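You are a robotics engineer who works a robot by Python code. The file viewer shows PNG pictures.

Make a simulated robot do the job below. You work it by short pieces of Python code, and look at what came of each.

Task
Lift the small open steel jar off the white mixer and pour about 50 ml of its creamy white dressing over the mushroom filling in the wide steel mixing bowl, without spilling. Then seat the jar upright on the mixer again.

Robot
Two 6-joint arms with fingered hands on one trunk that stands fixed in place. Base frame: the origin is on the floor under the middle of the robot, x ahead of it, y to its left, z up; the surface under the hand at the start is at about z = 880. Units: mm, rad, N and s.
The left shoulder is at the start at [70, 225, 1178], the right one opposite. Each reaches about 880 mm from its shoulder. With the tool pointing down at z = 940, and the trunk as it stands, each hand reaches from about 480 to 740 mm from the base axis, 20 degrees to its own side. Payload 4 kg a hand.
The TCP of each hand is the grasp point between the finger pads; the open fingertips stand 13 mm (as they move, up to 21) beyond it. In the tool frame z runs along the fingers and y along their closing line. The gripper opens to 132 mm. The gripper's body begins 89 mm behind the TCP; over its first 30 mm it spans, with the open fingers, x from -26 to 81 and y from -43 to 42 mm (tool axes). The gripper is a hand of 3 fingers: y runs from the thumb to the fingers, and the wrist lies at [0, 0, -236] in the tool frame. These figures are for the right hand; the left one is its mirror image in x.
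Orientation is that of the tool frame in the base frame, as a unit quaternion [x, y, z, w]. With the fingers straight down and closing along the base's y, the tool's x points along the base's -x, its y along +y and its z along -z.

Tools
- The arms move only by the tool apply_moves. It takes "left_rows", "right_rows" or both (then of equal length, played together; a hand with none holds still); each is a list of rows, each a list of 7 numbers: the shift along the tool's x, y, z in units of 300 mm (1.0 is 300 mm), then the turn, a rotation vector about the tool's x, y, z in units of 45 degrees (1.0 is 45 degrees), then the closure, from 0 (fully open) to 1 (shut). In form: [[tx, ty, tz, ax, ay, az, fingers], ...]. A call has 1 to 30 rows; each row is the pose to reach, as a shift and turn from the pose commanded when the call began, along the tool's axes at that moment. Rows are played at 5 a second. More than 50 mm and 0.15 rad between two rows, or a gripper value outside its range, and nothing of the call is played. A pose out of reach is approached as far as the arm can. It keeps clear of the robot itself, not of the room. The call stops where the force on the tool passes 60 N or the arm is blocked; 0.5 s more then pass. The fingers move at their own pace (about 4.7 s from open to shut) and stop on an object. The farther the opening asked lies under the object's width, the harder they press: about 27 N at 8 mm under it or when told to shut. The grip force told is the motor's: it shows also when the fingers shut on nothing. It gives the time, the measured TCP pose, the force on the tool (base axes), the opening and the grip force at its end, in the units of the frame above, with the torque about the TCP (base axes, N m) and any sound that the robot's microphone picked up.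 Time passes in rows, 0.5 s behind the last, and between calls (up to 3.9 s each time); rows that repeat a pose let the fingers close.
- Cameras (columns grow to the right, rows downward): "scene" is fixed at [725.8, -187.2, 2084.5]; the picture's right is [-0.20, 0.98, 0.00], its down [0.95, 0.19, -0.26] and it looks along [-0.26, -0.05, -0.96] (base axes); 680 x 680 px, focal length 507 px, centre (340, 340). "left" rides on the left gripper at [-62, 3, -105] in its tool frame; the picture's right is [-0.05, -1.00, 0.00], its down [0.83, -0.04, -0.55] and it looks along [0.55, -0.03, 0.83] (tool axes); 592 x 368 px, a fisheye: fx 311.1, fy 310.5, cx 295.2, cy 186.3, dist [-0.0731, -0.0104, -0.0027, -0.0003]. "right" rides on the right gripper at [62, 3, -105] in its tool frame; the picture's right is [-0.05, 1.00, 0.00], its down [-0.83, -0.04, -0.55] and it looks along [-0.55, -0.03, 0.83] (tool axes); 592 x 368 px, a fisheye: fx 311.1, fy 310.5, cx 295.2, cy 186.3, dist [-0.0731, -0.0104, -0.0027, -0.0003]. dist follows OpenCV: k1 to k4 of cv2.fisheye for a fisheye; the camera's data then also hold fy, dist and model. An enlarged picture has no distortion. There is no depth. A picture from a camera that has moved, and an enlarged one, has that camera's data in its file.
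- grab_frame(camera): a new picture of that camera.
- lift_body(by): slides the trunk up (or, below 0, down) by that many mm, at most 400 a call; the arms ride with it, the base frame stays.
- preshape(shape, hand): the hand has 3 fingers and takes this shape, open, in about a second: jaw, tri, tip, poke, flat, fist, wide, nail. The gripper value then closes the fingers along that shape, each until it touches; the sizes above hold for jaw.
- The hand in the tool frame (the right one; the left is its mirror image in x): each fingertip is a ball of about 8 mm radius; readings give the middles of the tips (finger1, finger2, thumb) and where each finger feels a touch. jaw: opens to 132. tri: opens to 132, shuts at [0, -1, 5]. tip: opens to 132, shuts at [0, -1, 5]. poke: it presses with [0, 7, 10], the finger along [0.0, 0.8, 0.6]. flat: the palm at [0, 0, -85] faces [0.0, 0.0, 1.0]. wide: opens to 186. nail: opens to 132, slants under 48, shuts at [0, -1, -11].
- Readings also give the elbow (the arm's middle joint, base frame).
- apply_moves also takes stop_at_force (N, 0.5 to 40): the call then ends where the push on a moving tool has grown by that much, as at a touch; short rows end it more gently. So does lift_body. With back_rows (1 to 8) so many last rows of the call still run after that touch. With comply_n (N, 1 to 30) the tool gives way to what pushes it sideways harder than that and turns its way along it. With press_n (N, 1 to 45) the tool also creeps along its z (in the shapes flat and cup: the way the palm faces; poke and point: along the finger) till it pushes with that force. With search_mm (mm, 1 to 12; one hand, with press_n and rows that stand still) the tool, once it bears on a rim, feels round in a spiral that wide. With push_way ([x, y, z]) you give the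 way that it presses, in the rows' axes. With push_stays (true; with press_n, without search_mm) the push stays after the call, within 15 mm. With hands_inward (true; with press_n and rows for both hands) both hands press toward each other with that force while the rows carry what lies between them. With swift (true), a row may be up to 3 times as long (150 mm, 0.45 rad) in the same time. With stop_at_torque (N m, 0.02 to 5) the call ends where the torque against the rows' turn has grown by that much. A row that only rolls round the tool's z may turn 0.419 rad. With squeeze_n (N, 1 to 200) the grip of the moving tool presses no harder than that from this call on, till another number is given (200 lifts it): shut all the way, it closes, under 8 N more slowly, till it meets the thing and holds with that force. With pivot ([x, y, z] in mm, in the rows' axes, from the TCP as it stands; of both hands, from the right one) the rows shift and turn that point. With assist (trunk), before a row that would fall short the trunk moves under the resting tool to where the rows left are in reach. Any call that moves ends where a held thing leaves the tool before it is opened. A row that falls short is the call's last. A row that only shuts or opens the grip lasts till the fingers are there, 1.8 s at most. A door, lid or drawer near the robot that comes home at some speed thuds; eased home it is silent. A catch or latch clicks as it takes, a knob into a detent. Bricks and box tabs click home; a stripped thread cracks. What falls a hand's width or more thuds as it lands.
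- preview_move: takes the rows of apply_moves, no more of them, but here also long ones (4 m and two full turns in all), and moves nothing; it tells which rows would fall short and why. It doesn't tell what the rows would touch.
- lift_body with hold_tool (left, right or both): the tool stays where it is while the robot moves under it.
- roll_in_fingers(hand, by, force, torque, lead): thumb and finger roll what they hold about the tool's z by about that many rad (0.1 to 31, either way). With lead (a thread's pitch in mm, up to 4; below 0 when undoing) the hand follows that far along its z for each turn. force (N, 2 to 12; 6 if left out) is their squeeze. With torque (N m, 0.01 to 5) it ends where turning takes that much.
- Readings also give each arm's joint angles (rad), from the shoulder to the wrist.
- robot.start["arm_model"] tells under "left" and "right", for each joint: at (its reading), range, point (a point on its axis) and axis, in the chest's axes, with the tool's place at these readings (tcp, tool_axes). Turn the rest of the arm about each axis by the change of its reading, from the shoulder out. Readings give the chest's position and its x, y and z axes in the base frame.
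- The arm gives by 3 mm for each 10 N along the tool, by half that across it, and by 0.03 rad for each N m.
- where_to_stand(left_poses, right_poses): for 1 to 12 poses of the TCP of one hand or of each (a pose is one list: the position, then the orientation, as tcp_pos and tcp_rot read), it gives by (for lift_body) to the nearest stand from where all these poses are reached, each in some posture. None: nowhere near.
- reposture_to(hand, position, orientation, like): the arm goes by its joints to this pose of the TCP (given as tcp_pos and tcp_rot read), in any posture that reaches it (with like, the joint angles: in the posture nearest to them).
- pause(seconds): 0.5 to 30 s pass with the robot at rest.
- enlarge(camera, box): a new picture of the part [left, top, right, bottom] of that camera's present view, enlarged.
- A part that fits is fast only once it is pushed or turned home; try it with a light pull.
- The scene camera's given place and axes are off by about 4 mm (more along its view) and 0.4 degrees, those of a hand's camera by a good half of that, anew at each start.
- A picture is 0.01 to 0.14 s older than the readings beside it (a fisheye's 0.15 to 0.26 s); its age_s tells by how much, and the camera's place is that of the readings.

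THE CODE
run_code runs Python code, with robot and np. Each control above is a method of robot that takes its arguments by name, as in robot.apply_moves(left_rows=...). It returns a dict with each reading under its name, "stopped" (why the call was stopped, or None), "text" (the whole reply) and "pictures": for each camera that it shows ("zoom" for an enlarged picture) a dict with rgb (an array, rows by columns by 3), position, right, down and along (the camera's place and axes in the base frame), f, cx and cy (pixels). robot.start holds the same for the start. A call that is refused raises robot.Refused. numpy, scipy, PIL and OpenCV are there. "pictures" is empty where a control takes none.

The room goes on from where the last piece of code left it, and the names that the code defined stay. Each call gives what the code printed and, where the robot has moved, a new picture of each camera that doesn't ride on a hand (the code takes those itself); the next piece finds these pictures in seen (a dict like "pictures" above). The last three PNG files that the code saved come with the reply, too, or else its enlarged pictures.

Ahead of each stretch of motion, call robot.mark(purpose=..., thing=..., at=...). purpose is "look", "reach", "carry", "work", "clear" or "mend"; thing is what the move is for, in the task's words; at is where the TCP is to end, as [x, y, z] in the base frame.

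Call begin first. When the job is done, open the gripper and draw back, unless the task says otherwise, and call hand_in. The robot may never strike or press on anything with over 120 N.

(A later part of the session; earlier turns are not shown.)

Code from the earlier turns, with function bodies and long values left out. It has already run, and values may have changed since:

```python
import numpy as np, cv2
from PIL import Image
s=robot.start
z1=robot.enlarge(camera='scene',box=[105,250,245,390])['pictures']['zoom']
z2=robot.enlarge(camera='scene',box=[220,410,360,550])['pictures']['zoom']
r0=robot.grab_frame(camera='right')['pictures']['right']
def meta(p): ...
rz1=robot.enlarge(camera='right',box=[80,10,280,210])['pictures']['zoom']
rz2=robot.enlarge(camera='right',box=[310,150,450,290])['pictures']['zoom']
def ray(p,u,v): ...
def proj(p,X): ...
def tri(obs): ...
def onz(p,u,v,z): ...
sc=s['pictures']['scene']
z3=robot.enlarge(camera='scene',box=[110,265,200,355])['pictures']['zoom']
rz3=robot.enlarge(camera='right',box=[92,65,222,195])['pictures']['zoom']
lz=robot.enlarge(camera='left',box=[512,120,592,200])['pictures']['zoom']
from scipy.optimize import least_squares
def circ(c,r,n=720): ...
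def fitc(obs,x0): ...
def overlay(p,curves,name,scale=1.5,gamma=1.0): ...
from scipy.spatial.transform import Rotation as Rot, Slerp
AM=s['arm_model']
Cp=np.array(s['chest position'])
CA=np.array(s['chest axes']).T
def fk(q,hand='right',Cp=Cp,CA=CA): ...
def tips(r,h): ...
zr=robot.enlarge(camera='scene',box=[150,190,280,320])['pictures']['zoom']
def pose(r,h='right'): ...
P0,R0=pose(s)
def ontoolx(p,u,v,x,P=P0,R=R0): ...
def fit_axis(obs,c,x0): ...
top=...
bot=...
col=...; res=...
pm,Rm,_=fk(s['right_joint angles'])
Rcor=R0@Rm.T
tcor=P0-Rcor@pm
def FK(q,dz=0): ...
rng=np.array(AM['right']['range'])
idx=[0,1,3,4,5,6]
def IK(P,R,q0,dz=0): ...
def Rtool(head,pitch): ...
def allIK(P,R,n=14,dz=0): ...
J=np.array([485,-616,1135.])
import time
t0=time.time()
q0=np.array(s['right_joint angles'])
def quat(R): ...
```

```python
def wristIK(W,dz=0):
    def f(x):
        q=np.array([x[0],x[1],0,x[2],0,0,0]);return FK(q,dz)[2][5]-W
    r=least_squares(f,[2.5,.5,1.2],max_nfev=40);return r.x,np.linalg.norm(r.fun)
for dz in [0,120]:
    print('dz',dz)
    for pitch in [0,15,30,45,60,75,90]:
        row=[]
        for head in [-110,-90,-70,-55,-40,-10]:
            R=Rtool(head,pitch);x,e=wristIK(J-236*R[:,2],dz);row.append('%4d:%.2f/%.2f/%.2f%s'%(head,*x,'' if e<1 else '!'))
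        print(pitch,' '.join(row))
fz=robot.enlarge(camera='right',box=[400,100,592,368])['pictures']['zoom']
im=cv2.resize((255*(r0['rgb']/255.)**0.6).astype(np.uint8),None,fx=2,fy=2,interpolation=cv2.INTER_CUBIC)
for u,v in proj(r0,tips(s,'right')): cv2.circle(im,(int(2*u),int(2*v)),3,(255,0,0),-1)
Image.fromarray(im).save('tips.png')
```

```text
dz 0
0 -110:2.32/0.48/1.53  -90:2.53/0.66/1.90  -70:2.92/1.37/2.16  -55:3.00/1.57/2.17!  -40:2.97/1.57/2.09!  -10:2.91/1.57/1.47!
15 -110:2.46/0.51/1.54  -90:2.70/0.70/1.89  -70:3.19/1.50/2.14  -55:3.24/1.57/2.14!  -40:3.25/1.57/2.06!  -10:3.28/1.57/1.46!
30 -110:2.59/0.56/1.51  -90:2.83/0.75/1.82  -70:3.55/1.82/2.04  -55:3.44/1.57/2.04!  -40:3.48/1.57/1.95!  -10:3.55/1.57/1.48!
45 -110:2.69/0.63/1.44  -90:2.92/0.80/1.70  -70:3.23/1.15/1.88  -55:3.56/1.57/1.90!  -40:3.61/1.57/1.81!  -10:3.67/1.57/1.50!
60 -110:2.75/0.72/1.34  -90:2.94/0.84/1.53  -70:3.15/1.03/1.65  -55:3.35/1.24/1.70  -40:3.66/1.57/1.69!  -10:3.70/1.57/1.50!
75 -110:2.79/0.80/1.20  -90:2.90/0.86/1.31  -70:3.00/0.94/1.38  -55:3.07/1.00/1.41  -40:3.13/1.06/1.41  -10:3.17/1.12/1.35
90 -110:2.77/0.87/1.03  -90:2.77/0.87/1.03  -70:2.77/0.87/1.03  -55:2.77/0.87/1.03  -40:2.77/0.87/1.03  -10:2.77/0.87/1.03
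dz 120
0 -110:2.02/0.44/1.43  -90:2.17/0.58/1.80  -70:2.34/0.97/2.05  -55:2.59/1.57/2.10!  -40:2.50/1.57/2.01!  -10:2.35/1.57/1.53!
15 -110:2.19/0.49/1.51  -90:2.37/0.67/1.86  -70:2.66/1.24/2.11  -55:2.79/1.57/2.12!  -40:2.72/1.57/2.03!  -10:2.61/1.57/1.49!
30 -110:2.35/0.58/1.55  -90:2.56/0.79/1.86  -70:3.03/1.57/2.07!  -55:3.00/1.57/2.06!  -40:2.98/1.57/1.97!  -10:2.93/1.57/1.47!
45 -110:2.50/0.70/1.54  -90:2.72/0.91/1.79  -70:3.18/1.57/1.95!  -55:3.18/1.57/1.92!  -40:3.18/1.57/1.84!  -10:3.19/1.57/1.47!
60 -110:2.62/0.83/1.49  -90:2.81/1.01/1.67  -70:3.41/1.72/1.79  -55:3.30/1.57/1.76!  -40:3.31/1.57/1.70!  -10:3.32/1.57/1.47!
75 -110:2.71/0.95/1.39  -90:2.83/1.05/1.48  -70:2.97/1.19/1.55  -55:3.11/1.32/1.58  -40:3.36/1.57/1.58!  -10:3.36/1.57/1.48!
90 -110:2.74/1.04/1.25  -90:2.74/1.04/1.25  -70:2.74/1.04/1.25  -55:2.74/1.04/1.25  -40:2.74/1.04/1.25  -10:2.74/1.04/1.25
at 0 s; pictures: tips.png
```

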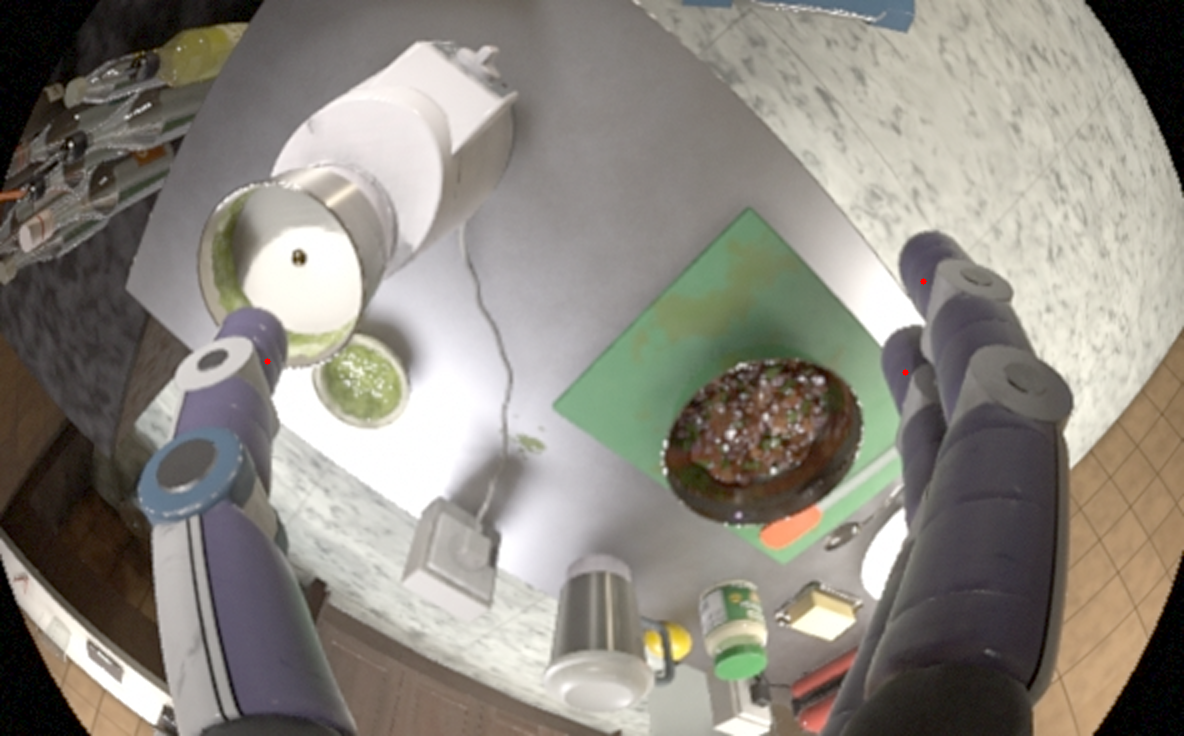

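```python
B=np.array([753,-293,976.])
def IKfree(P,R,q0,dz=0):
    def f(x):
        q=np.zeros(7);q[idx]=x;p,Rr,_=FK(q,dz)
        return np.r_[(p-P)/200,Rot.from_matrix(Rr@R.T).as_rotvec()]
    r=least_squares(f,np.array(q0)[idx],max_nfev=40)
    q=np.zeros(7);q[idx]=r.x;return q,np.linalg.norm(r.fun)
def margin(q): return float(np.min(np.minimum(q[idx]-rng[idx,0],rng[idx,1]-q[idx])))
for p in [10,20,30,40]:
    for hg in [-120,-105,-90]:
        q,e=IKfree(J,Rtool(hg,p),[2.6,.6,0,1.6,-1.8,-1.8,-2.4]);print('grasp',p,hg,q,round(e,3),round(margin(q),2))
def pourpose(hp,p,a,tilt,L):
    R=Rtool(hp,p);d=np.array([np.cos(np.radians(hp+a)),np.sin(np.radians(hp+a)),0])
    T=Rot.from_rotvec(np.cross([0,0,1],d)*np.radians(tilt)).as_matrix()
    return L-T@(54*d+[0,0,26]),T@R
for p in [15,30]:
  for hp in [-90,-75,-60,-45]:
    for a in [-35,0,35]:
        out=[];qq=[2.2,0,0,.9,-1.8,-1.3,-2.4]
        for tilt,zl in [(0,1095),(30,1070),(58,1040)]:
            P,R=pourpose(hp,p,a,tilt,np.array([745,-290,zl]));qq,e=IKfree(P,R,qq);out.append(str(qq[idx].round(2))+('!' if e>.005 else ''))
        print(p,hp,a,*out)
```

```text
grasp 10 -120 [ 2.3    0.456  0.     1.327 -1.557 -1.771 -2.433] 0.0 0.24
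grasp 10 -105 [ 2.474  0.524  0.     1.64  -1.787 -1.672 -2.351] 0.0 0.33
grasp 10 -90 [ 2.646  0.685  0.     1.899 -2.104 -1.652 -2.352] 0.0 0.32
grasp 20 -120 [ 2.386  0.48   0.     1.328 -1.465 -1.696 -2.486] 0.0 0.31
grasp 20 -105 [ 2.564  0.552  0.     1.627 -1.689 -1.586 -2.442] 0.0 0.4
grasp 20 -90 [ 2.747  0.715  0.     1.874 -1.985 -1.552 -2.472] 0.0 0.22
grasp 30 -120 [ 2.467  0.516  0.     1.318 -1.374 -1.635 -2.549] 0.0 0.37
grasp 30 -105 [ 2.645  0.592  0.     1.595 -1.586 -1.519 -2.548] 0.0 0.32
grasp 30 -90 [ 2.831  0.749  0.     1.823 -1.851 -1.474 -2.61 ] 0.0 0.14
grasp 40 -120 [ 2.54   0.562  0.     1.296 -1.283 -1.587 -2.62 ] 0.0 0.38
grasp 40 -105 [ 2.712  0.639  0.     1.544 -1.474 -1.473 -2.664] 0.0 0.25
grasp 40 -90 [ 2.893  0.782  0.     1.747 -1.701 -1.421 -2.759] 0.0 0.07
15 -90 -35 [ 1.62 -0.31  0.19 -1.26 -1.64 -2.91]! [ 1.76 -0.25  0.19 -0.86 -1.53 -2.7 ]! [ 1.52 -0.15 -0.43 -0.57 -1.61 -2.75]
15 -90 0 [ 1.62 -0.33  0.19 -1.25 -1.73 -2.9 ]! [ 1.79 -0.25  0.19 -0.73 -1.67 -2.97]! [ 1.87 -0.09  0.19 -0.27 -1.63 -3.09]!
15 -90 35 [ 1.61 -0.33  0.19 -1.24 -1.81 -2.89]! [ 1.76 -0.26  0.19 -0.81 -1.82 -3.23]! [ 1.83 -0.14  0.19 -0.48 -1.85 -3.5 ]!
15 -75 -35 [ 1.61 -0.33  0.19 -1.29 -1.58 -2.97]! [ 1.46 -0.27 -0.39 -0.92 -1.6  -3.09] [ 1.37 -0.14 -0.76 -0.48 -1.63 -3.07]
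15 -75 0 [ 1.92 -0.37  0.77 -1.19 -1.49 -2.69] [ 2.1  -0.28  0.77 -0.67 -1.33 -2.98] [ 2.04 -0.08  0.52 -0.26 -1.45 -3.3 ]
15 -75 35 [ 2.06 -0.39  1.05 -1.16 -1.4  -2.57] [ 2.09 -0.29  0.82 -0.76 -1.45 -3.18] [ 1.82 -0.15  0.19 -0.54 -1.82 -3.72]!
15 -60 -35 [ 2.1  -0.39  1.12 -1.3  -1.17 -2.56] [ 2.31 -0.31  1.24 -0.88 -0.82 -2.63] [ 2.42 -0.11  1.35 -0.44 -0.54 -2.89]
15 -60 0 [ 2.2  -0.43  1.32 -1.29 -1.11 -2.46] [ 2.34 -0.29  1.23 -0.69 -0.95 -3.04] [ 2.23 -0.07  0.88 -0.24 -1.21 -3.53]
15 -60 35 [ 2.27 -0.42  1.47 -1.34 -1.06 -2.37] [ 2.32 -0.31  1.27 -0.81 -1.07 -3.2 ] [ 2.02 -0.16  0.57 -0.54 -1.58 -3.84]
15 -45 -35 [ 2.29 -0.42  1.52 -1.58 -0.87 -2.27] [ 2.47 -0.28  1.54 -1.09 -0.49 -2.58] [ 2.5  -0.03  1.48 -0.25 -0.38 -3.35]
15 -45 0 [ 2.37 -0.44  1.67 -1.64 -0.85 -2.16] [ 2.5  -0.27  1.53 -0.79 -0.62 -3.13] [ 2.34 -0.04  1.08 -0.22 -1.04 -3.8 ]
15 -45 35 [ 2.4  -0.38  1.77 -1.76 -0.85 -2.07] [ 2.48 -0.28  1.56 -0.99 -0.74 -3.2 ] [ 2.25 -0.16  1.01 -0.57 -1.24 -3.96]
30 -90 -35 [ 1.71 -0.27  0.19 -1.   -1.61 -2.94]! [ 1.82 -0.19  0.19 -0.62 -1.48 -2.79]! [ 2.27 -0.07  1.03 -0.32 -0.81 -2.61]
30 -90 0 [ 1.71 -0.3   0.19 -0.99 -1.7  -2.93]! [ 1.85 -0.17  0.19 -0.48 -1.65 -3.03]! [ 1.89  0.01  0.19 -0.04 -1.63 -3.15]!
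30 -90 35 [ 1.71 -0.29  0.19 -0.98 -1.77 -2.93]! [ 1.82 -0.19  0.19 -0.57 -1.82 -3.23]! [ 1.86 -0.06  0.19 -0.25 -1.88 -3.46]!
30 -75 -35 [ 1.7  -0.29  0.19 -1.01 -1.55 -3.06] [ 1.49 -0.19 -0.48 -0.62 -1.64 -3.2 ] [ 1.36 -0.03 -0.82 -0.14 -1.66 -3.14]
30 -75 0 [ 2.03 -0.34  0.8  -0.93 -1.37 -2.81] [ 2.1  -0.18  0.69 -0.44 -1.36 -3.15] [ 1.89  0.01  0.19 -0.04 -1.66 -3.42]!
30 -75 35 [ 2.17 -0.34  1.07 -0.92 -1.26 -2.72] [ 2.01 -0.2   0.56 -0.56 -1.6  -3.35] [ 1.85 -0.08  0.19 -0.35 -1.87 -3.71]!
30 -60 -35 [ 2.18 -0.34  1.09 -1.01 -1.04 -2.81] [ 2.35 -0.2   1.21 -0.55 -0.75 -3.  ] [ 2.42  0.03  1.29 -0.01 -0.58 -3.4 ]
30 -60 0 [ 2.29 -0.38  1.3  -1.01 -0.97 -2.72] [ 2.32 -0.18  1.09 -0.42 -1.04 -3.33] [ 2.04  0.02  0.49 -0.04 -1.52 -3.68]
30 -60 35 [ 2.37 -0.36  1.46 -1.07 -0.9  -2.65] [ 2.27 -0.21  1.05 -0.57 -1.22 -3.45] [ 1.84 -0.09  0.19 -0.43 -1.85 -3.96]!
30 -45 -35 [ 2.38 -0.36  1.47 -1.23 -0.69 -2.67] [ 2.48 -0.15  1.44 -0.5  -0.49 -3.26] [ 2.44  0.11  1.33  0.17 -0.6  -3.85]
30 -45 0 [ 2.45 -0.36  1.63 -1.31 -0.64 -2.55] [ 2.45 -0.15  1.34 -0.41 -0.79 -3.57] [ 2.14  0.04  0.67 -0.04 -1.42 -3.95]
30 -45 35 [ 2.49 -0.3   1.73 -1.45 -0.62 -2.45] [ 2.42 -0.18  1.34 -0.63 -0.93 -3.6 ] [ 1.84 -0.09  0.19 -0.48 -1.8  -4.2 ]
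at 0 s; pictures: none, as the robot has not moved
```

```python
def m2(q): return min(margin(q),abs(q[5])-0.25,q[3]-0.5)
for dz in [0]:
 for p in [5,15,25]:
  for a in [-20,-35,-50]:
    out=[]
    for tilt,zl in [(20,1080),(40,1050),(55,1040),(70,1035)]:
        best=None
        for hp in range(-90,-30,5):
            P,R=pourpose(hp,p,a,tilt,np.array([745,-300,zl]));qq,e=IKfree(P,R,[2.3,-.2,0,1.3,-.8,-.8,-2.6],dz)
            if e<.003 and (best is None or m2(qq)>best[0]): best=(m2(qq),hp,qq)
        out.append('%.2f h%d %s'%(best[0],best[1],best[2][idx].round(2)))
    print(dz,p,a,*out,sep=' | ')
# single-camera concentric fits
for cam,rp,lp,bp,nut in [(rz3,[(97,305),(220,186),(461,400),(340,519),(160,441),(400,265)],[(183,295),(195,240),(225,203),(205,365),(235,400),(350,460),(400,456),(440,437)],[(320,172),(380,184),(430,216),(470,265),(492,330)],(332,333)),
   (z3,[(70,325),(305,112),(493,282),(255,511),(122,195),(440,163),(430,435),(120,460)],[(143,360),(160,290),(215,225),(280,185),(350,177),(420,195),(165,445)],[(532,320),(525,400),(480,475),(410,527),(320,545),(270,535)],(328,349))]:
    f=lambda x:[np.hypot(*(onz(cam,u,v,1161)[:2]-x[:2]))-x[2] for u,v in rp]
    r=least_squares(f,[485,-616,54]);print('rim',r.x,r.fun.round(1))
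    c={id(cam):r.x[:2]}
    print('liq',fit_axis([(cam,lp)],c,[1125,48]));print('bot',fit_axis([(cam,bp)],c,[1110,48]))
    r2=least_squares(lambda z:onz(cam,*nut,z[0])[:2]-r.x[:2],[1125]);print('nut',r2.x,r2.fun)
```

```text
0 | 5 | -20 | 0.07 h-75 [ 1.93 -0.33  0.68 -1.07 -1.42 -2.7 ] | 0.16 h-40 [ 2.51 -0.22  1.64 -1.11 -0.41 -2.7 ] | 0.22 h-80 [ 2.13 -0.18  0.79 -0.54 -1.18 -2.76] | 0.23 h-85 [ 2.19 -0.08  0.81 -0.33 -1.11 -2.78]
0 | 5 | -35 | 0.06 h-70 [ 1.99 -0.34  0.83 -1.14 -1.29 -2.56] | 0.15 h-40 [ 2.48 -0.24  1.65 -1.46 -0.4  -2.2 ] | 0.22 h-55 [ 2.42 -0.18  1.42 -0.8  -0.53 -2.59] | 0.31 h-65 [ 2.41 -0.09  1.32 -0.52 -0.58 -2.66]
0 | 5 | -50 | 0.08 h-70 [ 1.91 -0.32  0.71 -1.23 -1.33 -2.51] | 0.17 h-35 [ 2.46 -0.23  1.72 -2.04 -0.45 -1.57] | 0.19 h-50 [ 2.42 -0.22  1.54 -1.39 -0.44 -1.89] | 0.23 h-65 [ 2.39 -0.18  1.41 -1.08 -0.52 -1.89]
0 | 15 | -20 | 0.13 h-35 [ 2.54 -0.27  1.75 -1.6  -0.42 -2.35] | 0.19 h-80 [ 2.06 -0.21  0.7  -0.6  -1.25 -2.81] | 0.19 h-85 [ 2.12 -0.12  0.72 -0.39 -1.19 -2.81] | 0.18 h-90 [ 2.2  -0.01  0.83 -0.2  -1.07 -2.82]
0 | 15 | -35 | 0.13 h-35 [ 2.51 -0.28  1.72 -1.73 -0.44 -2.15] | 0.20 h-50 [ 2.44 -0.2   1.47 -0.86 -0.49 -2.72] | 0.26 h-70 [ 2.33 -0.14  1.2  -0.55 -0.72 -2.67] | 0.35 h-80 [ 2.36 -0.06  1.2  -0.41 -0.67 -2.58]
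0 | 15 | -50 | 0.12 h-35 [ 2.46 -0.28  1.69 -1.86 -0.49 -1.96] | 0.17 h-50 [ 2.41 -0.23  1.5  -1.26 -0.47 -2.21] | 0.21 h-65 [ 2.36 -0.19  1.35 -0.97 -0.55 -2.18] | 0.25 h-80 [ 2.35 -0.15  1.29 -0.91 -0.59 -1.92]
0 | 25 | -20 | 0.12 h-75 [ 2.08 -0.26  0.75 -0.72 -1.27 -2.88] | 0.08 h-80 [ 2.12 -0.15  0.75 -0.43 -1.18 -2.92] | 0.15 h-90 [ 2.12 -0.05  0.68 -0.24 -1.18 -2.85] | 0.03 h-90 [ 2.25  0.06  0.9  -0.03 -0.99 -2.97]
0 | 25 | -35 | 0.17 h-40 [ 2.5  -0.23  1.59 -1.09 -0.42 -2.77] | 0.23 h-75 [ 2.22 -0.17  0.99 -0.56 -0.92 -2.75] | 0.31 h-85 [ 2.25 -0.09  1.01 -0.42 -0.85 -2.63] | 0.38 h-90 [ 2.36 -0.01  1.19 -0.31 -0.63 -2.56]
0 | 25 | -50 | 0.16 h-40 [ 2.46 -0.23  1.57 -1.31 -0.41 -2.51] | 0.22 h-60 [ 2.36 -0.18  1.34 -0.84 -0.54 -2.55] | 0.27 h-75 [ 2.34 -0.14  1.26 -0.76 -0.57 -2.31] | 0.29 h-90 [ 2.35 -0.11  1.28 -0.86 -0.55 -1.88]
rim [ 484.486 -616.721   54.887] [ 0.1  0.  -0.   0.1 -0.2 -0.1]
liq (array([1127.746,   49.034]), array([ 0.1, -0.3,  0.3,  0.5, -0.4,  0.2, -0.3, -0.1]))
bot (array([1111.242,   50.416]), array([-0. ,  0.6,  0.3, -0.4, -0.6]))
nut [1127.541] [-0.245 -0.136]
rim [ 486.082 -613.856   53.709] [-0.3 -0.2  0.2 -0.  -0.2  0.4 -0.6  0.7]
liq (array([1129.938,   47.478]), array([-0.1,  0.1, -0.6,  0.6,  0.2,  0. , -0.2]))
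bot (array([1115.609,   49.982]), array([ 0.7,  0.1, -0.3,  0. , -0. , -0.5]))
nut [1127.76] [-0.231  0.13 ]
at 0 s; pictures: none, as the robot has not moved
```

```python
cmd={'P':P0.copy(),'R':R0.copy()}
def rows_of(poses,g):
    g=np.broadcast_to(g,len(poses));out=[]
    for (P,R),gi in zip(poses,g):
        out.append(list(cmd['R'].T@(P-cmd['P'])/300)+list(Rot.from_matrix(cmd['R'].T@R).as_rotvec()/(np.pi/4))+[float(gi)])
    return [[float(x) for x in r] for r in out]
def ease(n): 
    t=np.arange(1,n+1)/n;return t*t*(3-2*t)
def line(Pa,Ra,Pb,Rb,n):
    w=Rot.from_matrix(Rb@Ra.T).as_rotvec()
    return [(Pa+(Pb-Pa)*u,Rot.from_rotvec(w*u).as_matrix()@Ra) for u in ease(n)]
def go(poses,g,**kw):
    r=robot.apply_moves(right_rows=rows_of(poses,g),**kw)
    if r['stopped'] is None: cmd['P'],cmd['R']=poses[-1][0].copy(),poses[-1][1].copy()
    P,R=pose(r)
    print('\n'.join(l for l in r['text'].split('\n') if not l.startswith('left')))
    print('stopped',r['stopped'],'err',P-poses[-1][0],Rot.from_matrix(R@poses[-1][1].T).as_rotvec())
    return r
def check(poses,q,every=3):
    for i,(P,R) in enumerate(poses):
        q,e=IKfree(P,R,q)
        if i%every==0 or i==len(poses)-1: print(i,P.round(),q[idx].round(2),round(e,3),round(margin(q),2))
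    return q
Rg=Rtool(-100,15);J=np.array([485,-616,1134.])
Ppre=J-115*Rg[:,2]
path=line(P0,R0,Ppre,Rg,24)
check(path,q0)
hp_=np.array([[12,74,5],[-12,74,5],[0,-75,4]])
print('tip clearance',min(np.hypot(max(0,np.hypot(*(t[:2]-J[:2]))-55),max(0,t[2]-1161)) for P,R in path for t in P+hp_@R.T))
print(robot.preview_move(right_rows=rows_of(path,0))['text'])
full=[(Ppre,Rg),(J,Rg),(J+[0,0,45],Rg),(np.array([650,-430,1170.]),Rtool(-80,15))]+[pourpose(-68,15,-38,t,np.array([748,-292,z])) for t,z in [(20,1085),(40,1055),(55,1045),(70,1040)]]
print(robot.preview_move(right_rows=rows_of(full,0))['text'])
```

```text
0 [ 447. -448. 1324.] [ 3.    0.46  1.11 -0.5  -1.88 -1.8 ] 0.0 -0.03
3 [ 451. -452. 1313.] [ 2.95  0.44  1.11 -0.54 -1.89 -1.88] 0.0 0.02
6 [ 459. -460. 1292.] [ 2.87  0.39  1.14 -0.64 -1.88 -2.03] 0.0 0.1
9 [ 469. -470. 1264.] [ 2.79  0.33  1.23 -0.78 -1.83 -2.19] 0.0 0.18
12 [ 479. -481. 1234.] [ 2.73  0.27  1.37 -0.94 -1.73 -2.3 ] 0.0 0.24
15 [ 489. -491. 1206.] [ 2.67  0.22  1.52 -1.12 -1.64 -2.36] 0.0 0.3
18 [ 498. -500. 1182.] [ 2.62  0.19  1.65 -1.3  -1.57 -2.37] 0.0 0.35
21 [ 503. -505. 1167.] [ 2.58  0.19  1.73 -1.42 -1.55 -2.36] 0.0 0.38
23 [ 504. -507. 1164.] [ 2.57  0.19  1.75 -1.45 -1.54 -2.35] 0.0 0.39
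tip clearance 71.82175959321967
every row is in reach
right fingertips at the last pose, as now bent (base frame): [[428.0, -501.0, 1174.0], [429.0, -494.0, 1151.0], [575.0, -522.0, 1163.0]]
every row is in reach
right fingertips at the last pose, as now bent (base frame): [[698.0, -261.0, 1037.0], [701.0, -237.0, 1034.0], [821.0, -251.0, 1123.0]]
at 0 s; pictures: scene
```

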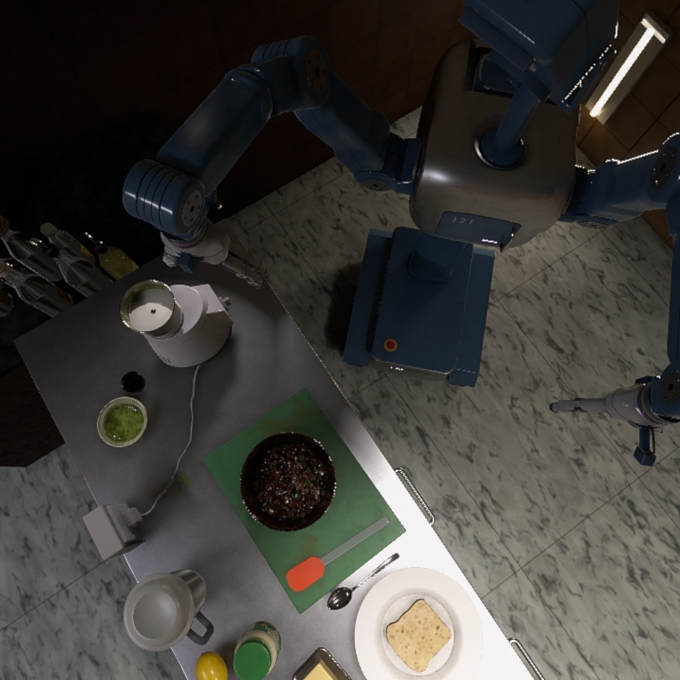

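```python
robot.mark(purpose='reach',thing='small open steel jar',at=J.tolist())
r1=go(path,0)
print(r1['pictures'].keys())
p1=robot.grab_frame(camera='right')['pictures']['right']
jar=[circ([485,-616,1161],54.9),circ([485,-616,1111],50.4),circ([485,-616,1079],47.8)]
overlay(p1,jar,'p1.png',scale=2,gamma=.7)
uv=proj(p1,np.vstack(jar));print(uv.min(0),uv.max(0))
```

```text
t: 5.9
right_tcp_pos: [502.2, -506.7, 1163.6]
right_tcp_rot: [-0.509, 0.609, -0.392, -0.466]
right_contact_force: [0.1, -0.3, 0.1]
right_torque: [-0.02, -0.02, 0.0]
right_opening: 131.9
right_grip_force: 0.0
right_shape: jaw
right_fingertips: [[11.8, 73.9, 5.1], [-11.7, 73.9, 4.6], [-0.4, -75.3, 3.7]]
right_joint angles: [2.58, 0.192, 0.0, 1.758, -1.454, -1.545, -2.349]
right_elbow: [263.7, -288.8, 1429.1]
right joints allow a turn about the tool's z of: [5.411, -0.524]
trunk travel left (down, up): [-711.0, 129.0]
chest position: [22.2, 0.4, 1177.4]
chest axes: [[0.9998, 0.0002, -0.019], [-0.0002, 1.0, 0.0], [0.019, 0.0, 0.9998]]
stopped None err [-2.089 -0.094 -0.164] [-0.    -0.003 -0.002]
dict_keys([])
[210.426  30.651] [370.722 187.5  ]
at 6 s; pictures: scene, p1.png
```

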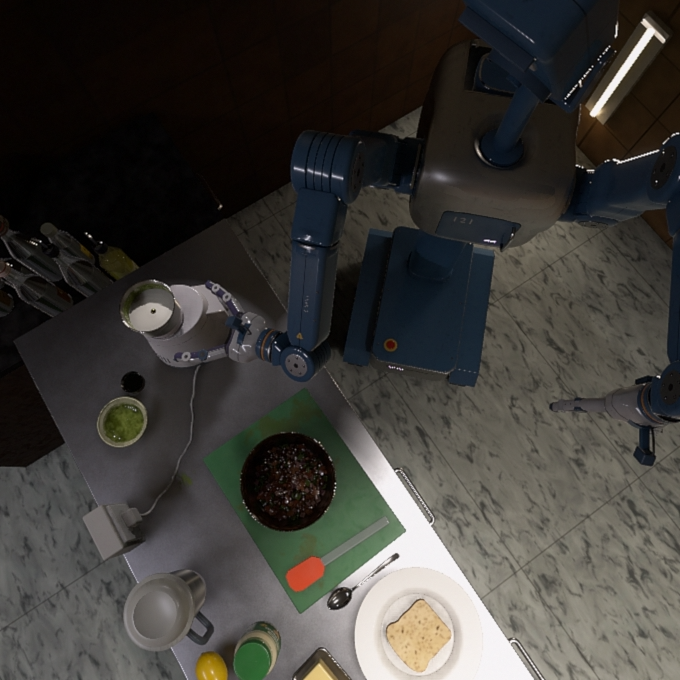

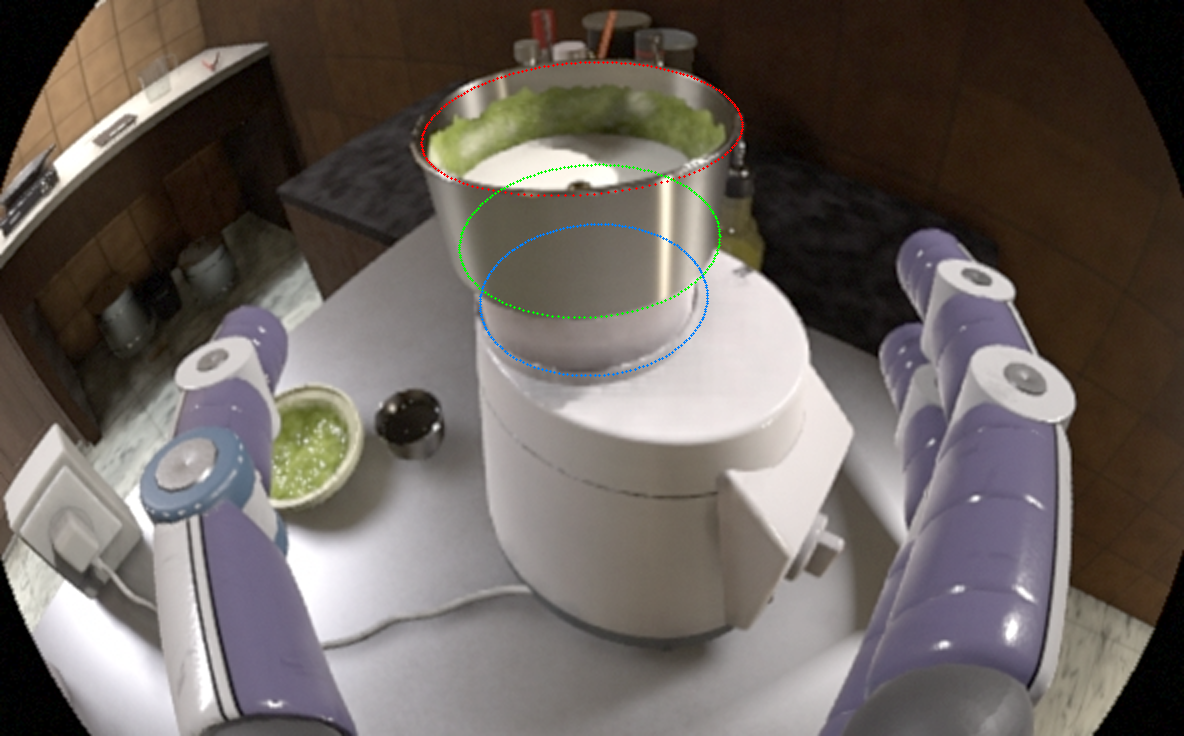

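```python
P1,R1=pose(r1)
p1z=robot.enlarge(camera='right',box=[190,15,390,215])['pictures']['zoom']
overlay(p1z,jar,'p1z.png',scale=2,gamma=.9)
p1c=robot.enlarge(camera='right',box=[230,110,360,210])['pictures']['zoom']
overlay(p1c,[],'p1c.png',scale=2,gamma=1.6)
s1z=robot.enlarge(camera='scene',box=[115,255,275,385])['pictures']['zoom']
im=cv2.resize((255*(s1z['rgb']/255.)**0.6).astype(np.uint8),None,fx=2,fy=2,interpolation=cv2.INTER_CUBIC)
for u,v in proj(s1z,tips(r1,'right')): cv2.circle(im,(int(2*u),int(2*v)),3,(255,0,0),-1)
Image.fromarray(im).save('s1z.png')
```

```text
at 6 s; pictures: p1z.png, p1c.png, s1z.png
```

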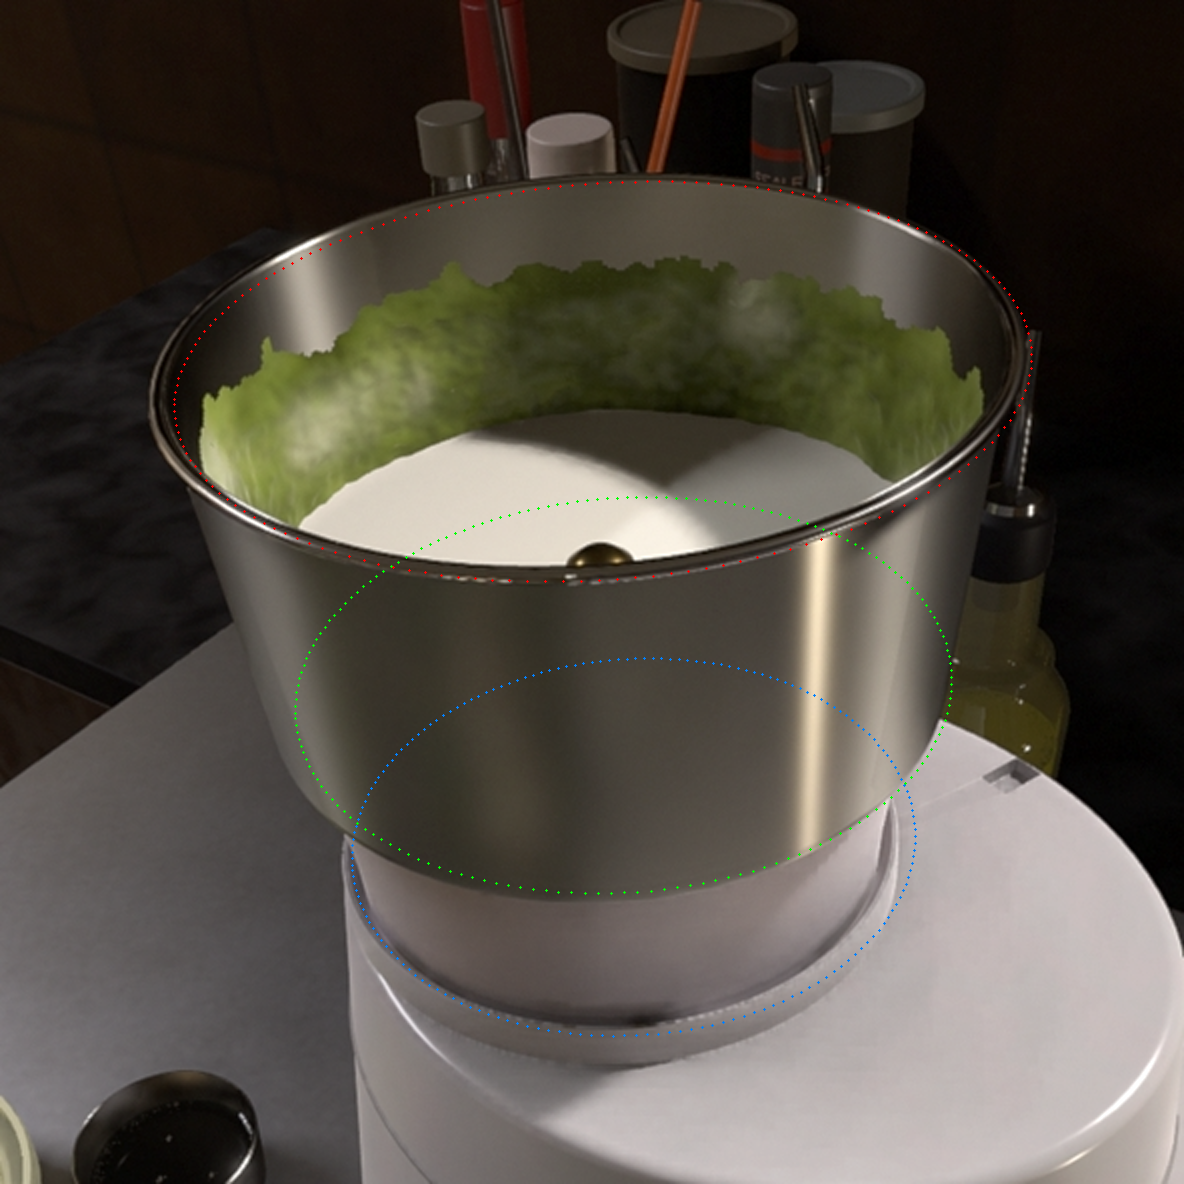

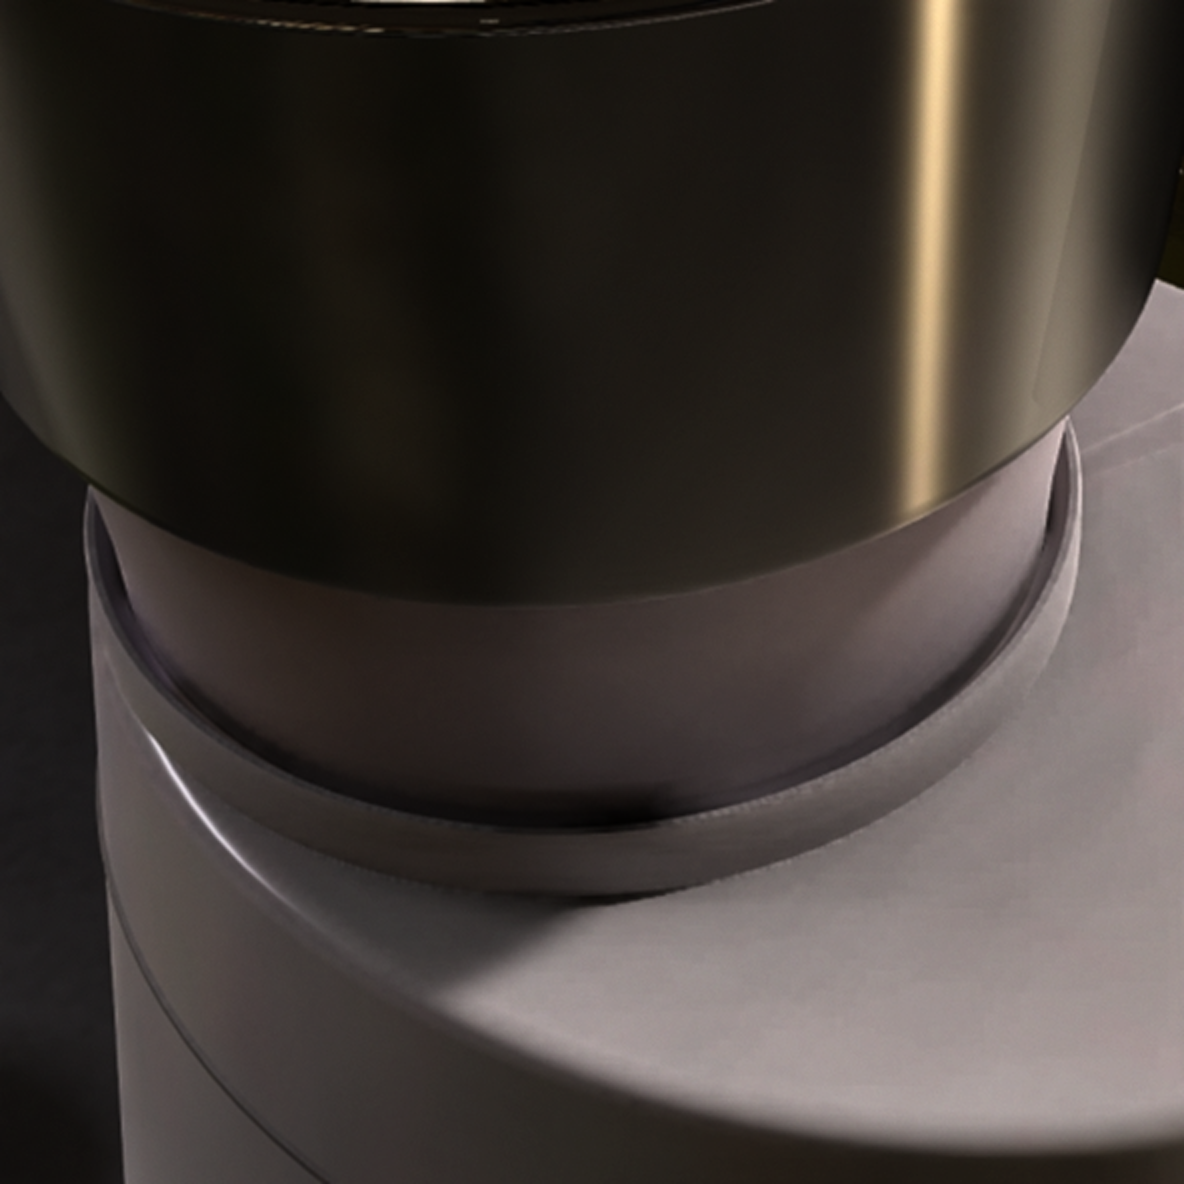

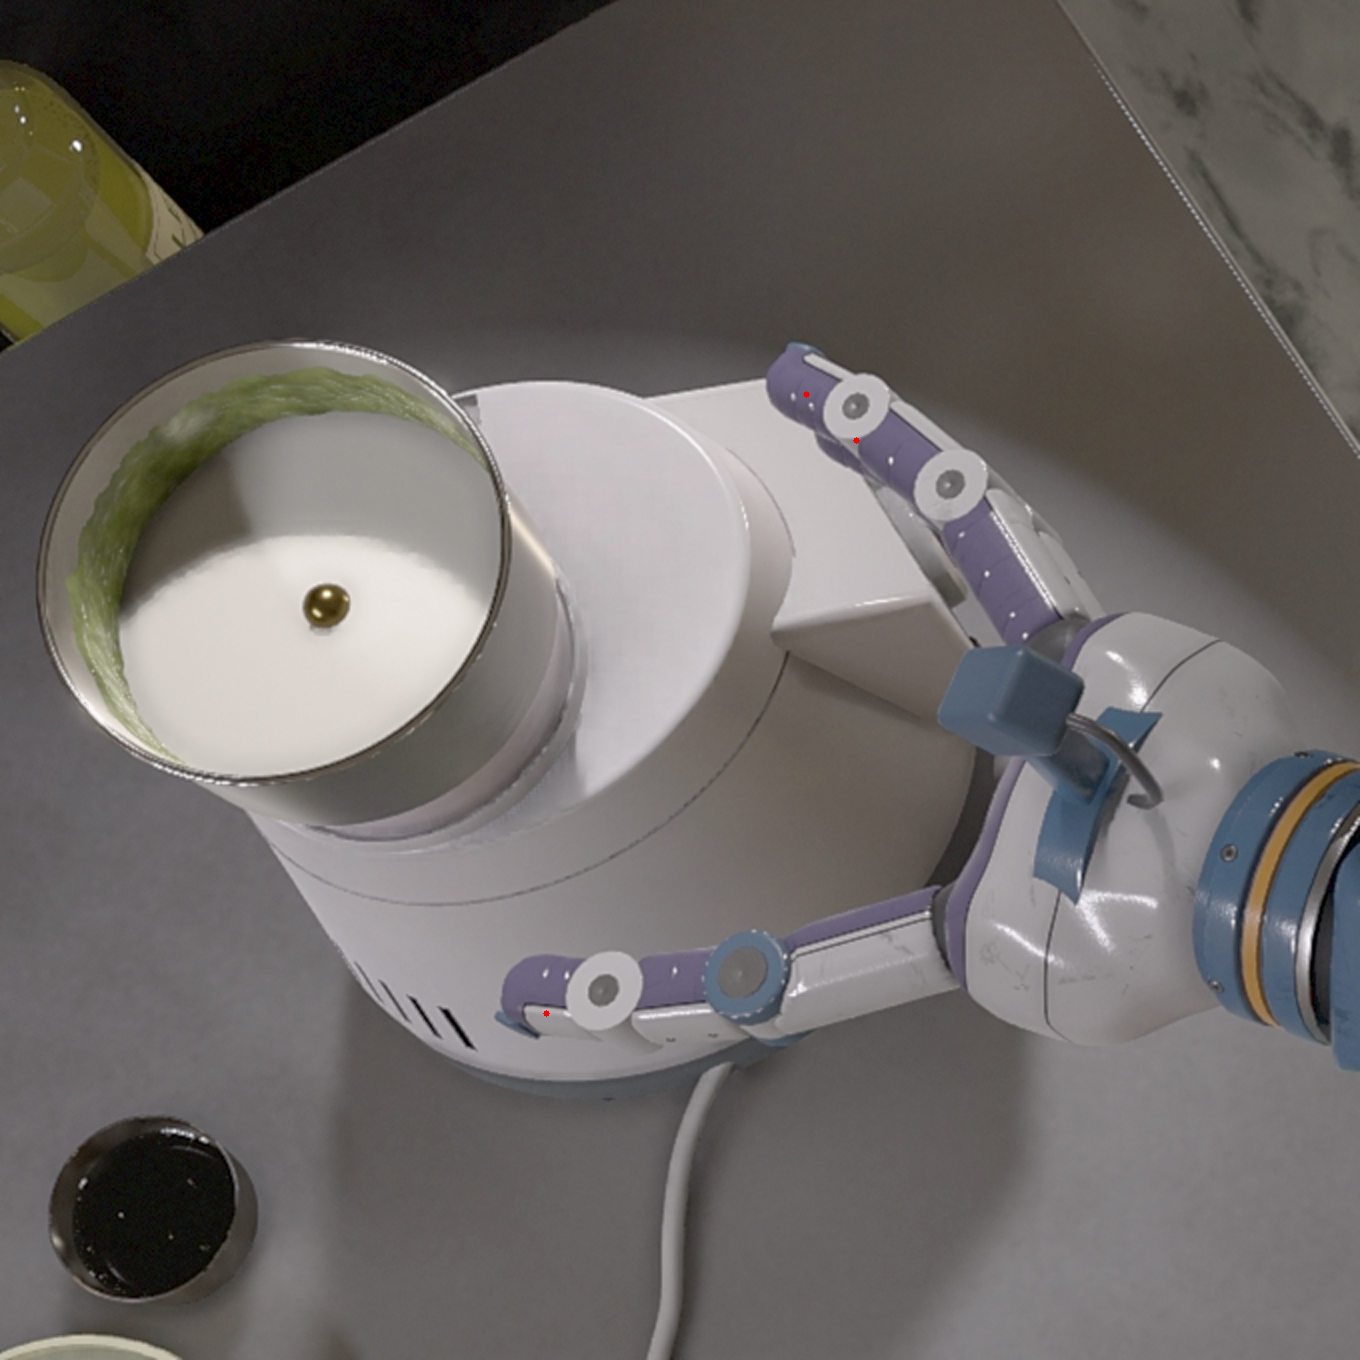

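```python
def adj(p,dt,dw,R=np.eye(3)):
    q=dict(p);M=Rot.from_rotvec(R@dw).as_matrix()
    q['position']=np.array(p['position'])+R@dt
    for k in ['right','down','along']: q[k]=M@np.array(p[k])
    return q
kind={}
for p in [sc,z1,z2,z3,zl,zr,s1z]: kind[id(p)]=None
for p in [r0,rz1,rz2,rz3]: kind[id(p)]=R0
for p in [p1,p1z,p1c]: kind[id(p)]=R1
def cam(p,x):
    R=kind[id(p)]
    return adj(p,x[0:3],x[3:6]*1e-3) if R is None else adj(p,x[6:9],x[9:12]*1e-3,R)
h=lambda p,u,v:(p,u/2-.25,v/2-.25)
PT=[([(z3,328,349),(rz3,332,333),h(p1z,600,577)],.4),
    ([(rz3,329,93),h(p1z,1011,776)],.5),
    ([(z2,426,353),(rz2,320,234)],.6),([(z2,378,420),(rz2,287,280)],.6),
    ([(z1,501,167),(rz1,441,181),h(p1,853,432)],1.5),
    ([h(s1z,855,405),h(p1,977,277)],.5),([h(s1z,950,483),h(p1,1025,378)],.5),
    ([h(s1z,603,989),h(p1,213,360)],.5),([h(s1z,742,972),h(p1,186,465)],.5)]
T1=tips(r1,'right');T0=tips(s,'right');TL=tips(s,'left')
KN=[(T1[0],R1[:,2],h(s1z,797,378)),(T1[2],R1[:,2],h(s1z,535,990)),(T1[0],R1[:,2],h(p1,930,262)),(T1[2],R1[:,2],h(p1,252,341)),(T1[1],R1[:,2],h(p1,908,354)),
    (T0[0],R0[:,2],(zr,590,427)),(T0[1],R0[:,2],(zr,571,497)),(TL[2],np.array([0,0,-1.]),(zl,72,327))]
RIM=[(z3,[(70,325),(305,112),(493,282),(255,511),(122,195),(440,163),(430,435),(120,460)]),(rz3,[(97,305),(220,186),(461,400),(340,519),(160,441),(400,265)]),
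     (p1z,[(u/2-.25,v/2-.25) for u,v in [(149,410),(1028,355),(640,172),(540,586),(300,243),(900,215),(250,532),(900,510)]])]
def BA(x):
    res=list(x[0:3]/5)+list(x[3:6]/7)+list(x[6:9]/2.5)+list(x[9:12]/4)+[x[12]/3]
    for obs,sg in PT:
        o2=[(cam(p,x),u,v) for p,u,v in obs];X,_=tri(o2)
        for p,u,v in o2:
            o,d=ray(p,u,v);res+=list(np.cross(X-o,d)/sg)
    for i,(X,zd,(p,u,v)) in enumerate(KN):
        o,d=ray(cam(p,x),u,v);res+=list(np.cross(X+zd*x[12]-o,d)/(0.8 if i<7 else 4))
    C=circ(x[13:16],x[16],1440)
    for p,pts in RIM:
        for u,v in pts:
            o,d=ray(cam(p,x),u,v);X=o+d*(x[15]-o[2])/d[2]
            sgn=np.sign(np.hypot(*(X[:2]-x[13:15]))-x[16])
            res.append((sgn*np.linalg.norm(np.cross(C-o,d),axis=1).min()-1.3)/.4)
    return res
rb=least_squares(BA,np.r_[np.zeros(13),487,-616,1160,54],diff_step=None);xb=rb.x;print(xb,rb.cost)
print(np.sqrt(np.diag(np.linalg.inv(rb.jac.T@rb.jac))))
print(np.round(rb.fun,1))
for obs,sg in PT: 
    X=tri([(cam(p,xb),u,v) for p,u,v in obs])[0];print(X,R1.T@(X-P1))
print('rim in tool',R1.T@(xb[13:16]-P1))
```

```text
Traceback (most recent call last):
  File "code15", line 41, in <module>
    rb=least_squares(BA,np.r_[np.zeros(13),487,-616,1160,54],diff_step=None);xb=rb.x;print(xb,rb.cost)
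  File "code15", line 33, in BA
    o,d=ray(cam(p,x),u,v);res+=list(np.cross(X+zd*x[12]-o,d)/(0.8 if i<7 else 4))
            ~~~^^^^^
  File "code15", line 13, in cam
    return adj(p,x[0:3],x[3:6]*1e-3) if R is None else adj(p,x[6:9],x[9:12]*1e-3,R)
           ~~~^^^^^^^^^^^^^^^^^^^^^^
  File "code15", line 3, in adj
    q=dict(p);M=Rot.from_rotvec(R@dw).as_matrix()
TypeError: 'int' object is not iterable
at 6 s; pictures: none, as the robot has not moved
```

```python
KN=KN[:7]
rb=least_squares(BA,np.r_[np.zeros(13),487,-616,1160,54]);xb=rb.x;print(xb,rb.cost)
print(np.sqrt(np.diag(np.linalg.inv(rb.jac.T@rb.jac))))
print(np.round(rb.fun,1))
for obs,sg in PT: 
    X=tri([(cam(p,xb),u,v) for p,u,v in obs])[0];print(X,R1.T@(X-P1))
print('rim in tool',R1.T@(xb[13:16]-P1))
```

```text
[   5.458    3.993    2.635   -2.388    2.148   -1.302   -2.993    0.686
    6.479    4.501   -3.113   -2.813    3.616  487.151 -614.572 1159.164
   52.714] 28.35553571551297
[2.773 2.685 3.128 2.908 2.904 2.558 0.61  0.661 0.557 2.943 2.216 2.344
 0.623 0.354 0.736 0.47  0.185]
[ 1.1  0.8  0.5 -0.3  0.3 -0.2 -1.2  0.3  2.6  1.1 -0.8 -0.7  1.2  0.6
 -0.1 -0.1 -0.5  0.1 -0.3 -0.1 -0.1  0.1  0.   0.  -0.  -0.  -0.   0.
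  0.3  0.2 -0.  -0.2 -0.2 -0.2 -0.3 -0.2 -0.   0.2  0.1  0.2 -0.1  0.
  0.  -0.1 -0.1  0.   0.2  0.1 -0.2  0.3  0.2 -0.2 -0.2 -0.1  0.3  0.2
  0.1 -0.1 -0.2 -0.   0.2 -1.2  0.8 -0.1  0.9 -0.2  1.  -1.1  0.5  0.
  0.9 -0.   0.8  0.6  1.9 -0.8 -0.5  2.1 -0.7  0.4 -0.6  0.2  0.5 -0.5
  1.  -0.3 -1.   1.   0.9 -0.4 -0.2  0.2 -0.6  0.1 -0.7 -1.   0.3  0.7
 -0.8  0.6 -1.1  2.4  0.1  0.4  0.3  0.3 -0.7  0.1 -0.   1.1 -0.6 -1.9
 -1.1  0.1 -1.1 -0.1]
[ 487.13  -614.654 1125.975] [ -8.149  -3.956 114.956]
[ 417.267 -618.924 1072.513] [-55.328  64.242 144.625]
[ 753.383 -254.371  919.154] [-312.43  -202.353 -218.993]
[ 786.089 -269.235  918.299] [-311.052 -237.153 -210.142]
[ 374.959 -559.233 1019.79 ] [-119.397  116.513  108.63 ]
[ 433.682 -485.971 1184.809] [ 18.52   71.024 -13.669]
[ 450.312 -457.531 1194.025] [ 19.382  59.604 -45.905]
[ 573.151 -506.598 1176.321] [  8.837 -69.875 -15.339]
[ 565.095 -474.98  1185.562] [ 10.106 -56.434 -46.447]
rim in tool [ 23.886  -4.064 106.28 ]
at 6 s; pictures: none, as the robot has not moved
```

```python
cmd['P'],cmd['R']=P1.copy(),R1.copy()
Jax=xb[13:15].copy()
Pg=np.array([Jax[0],Jax[1],1133.])-0.5*Rg[:,2]
robot.mark(purpose='reach',thing='small open steel jar',at=Pg.tolist())
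r2=go(line(P1,R1,Pg,Rg,9),0)
P2,R2=pose(r2)
def hand(r,box=None):
    p=robot.grab_frame(camera='right')['pictures']['right'] if box is None else robot.enlarge(camera='right',box=box)['pictures']['zoom']
    return adj(p,xb[6:9],xb[9:12]*1e-3,pose(r)[1])
def scene(box): return adj(robot.enlarge(camera='scene',box=box)['pictures']['zoom'],xb[0:3],xb[3:6]*1e-3)
jar=[circ([*Jax,1159.2],52.7),circ([*Jax,1126],48)]
p2=hand(r2);overlay(p2,jar,'p2.png',scale=2,gamma=.8)
s2z=scene([105,255,235,365])
im=cv2.resize((255*(s2z['rgb']/255.)**0.6).astype(np.uint8),None,fx=1.5,fy=1.5,interpolation=cv2.INTER_CUBIC)
Image.fromarray(im).save('s2z.png')
```

```text
t: 8.0
right_tcp_pos: [487.8, -612.9, 1134.7]
right_tcp_rot: [-0.512, 0.606, -0.39, -0.466]
right_contact_force: [0.2, 0.3, 0.0]
right_torque: [-0.01, -0.02, -0.05]
right_opening: 131.9
right_grip_force: 0.0
right_shape: jaw
right_fingertips: [[11.8, 73.9, 5.1], [-11.7, 73.9, 4.6], [-0.4, -75.3, 3.7]]
right_joint angles: [2.569, 0.564, 0.0, 1.719, -1.82, -1.599, -2.389]
right_elbow: [243.0, -396.3, 1390.0]
right joints allow a turn about the tool's z of: [5.411, -0.524]
trunk travel left (down, up): [-711.0, 129.0]
chest position: [22.4, 0.3, 1177.4]
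chest axes: [[0.9998, 0.0002, -0.0192], [-0.0002, 1.0, 0.0001], [0.0192, -0.0001, 0.9998]]
stopped None err [0.565 1.196 1.571] [0.002 0.004 0.003]
at 8 s; pictures: scene, p2.png, s2z.png
```

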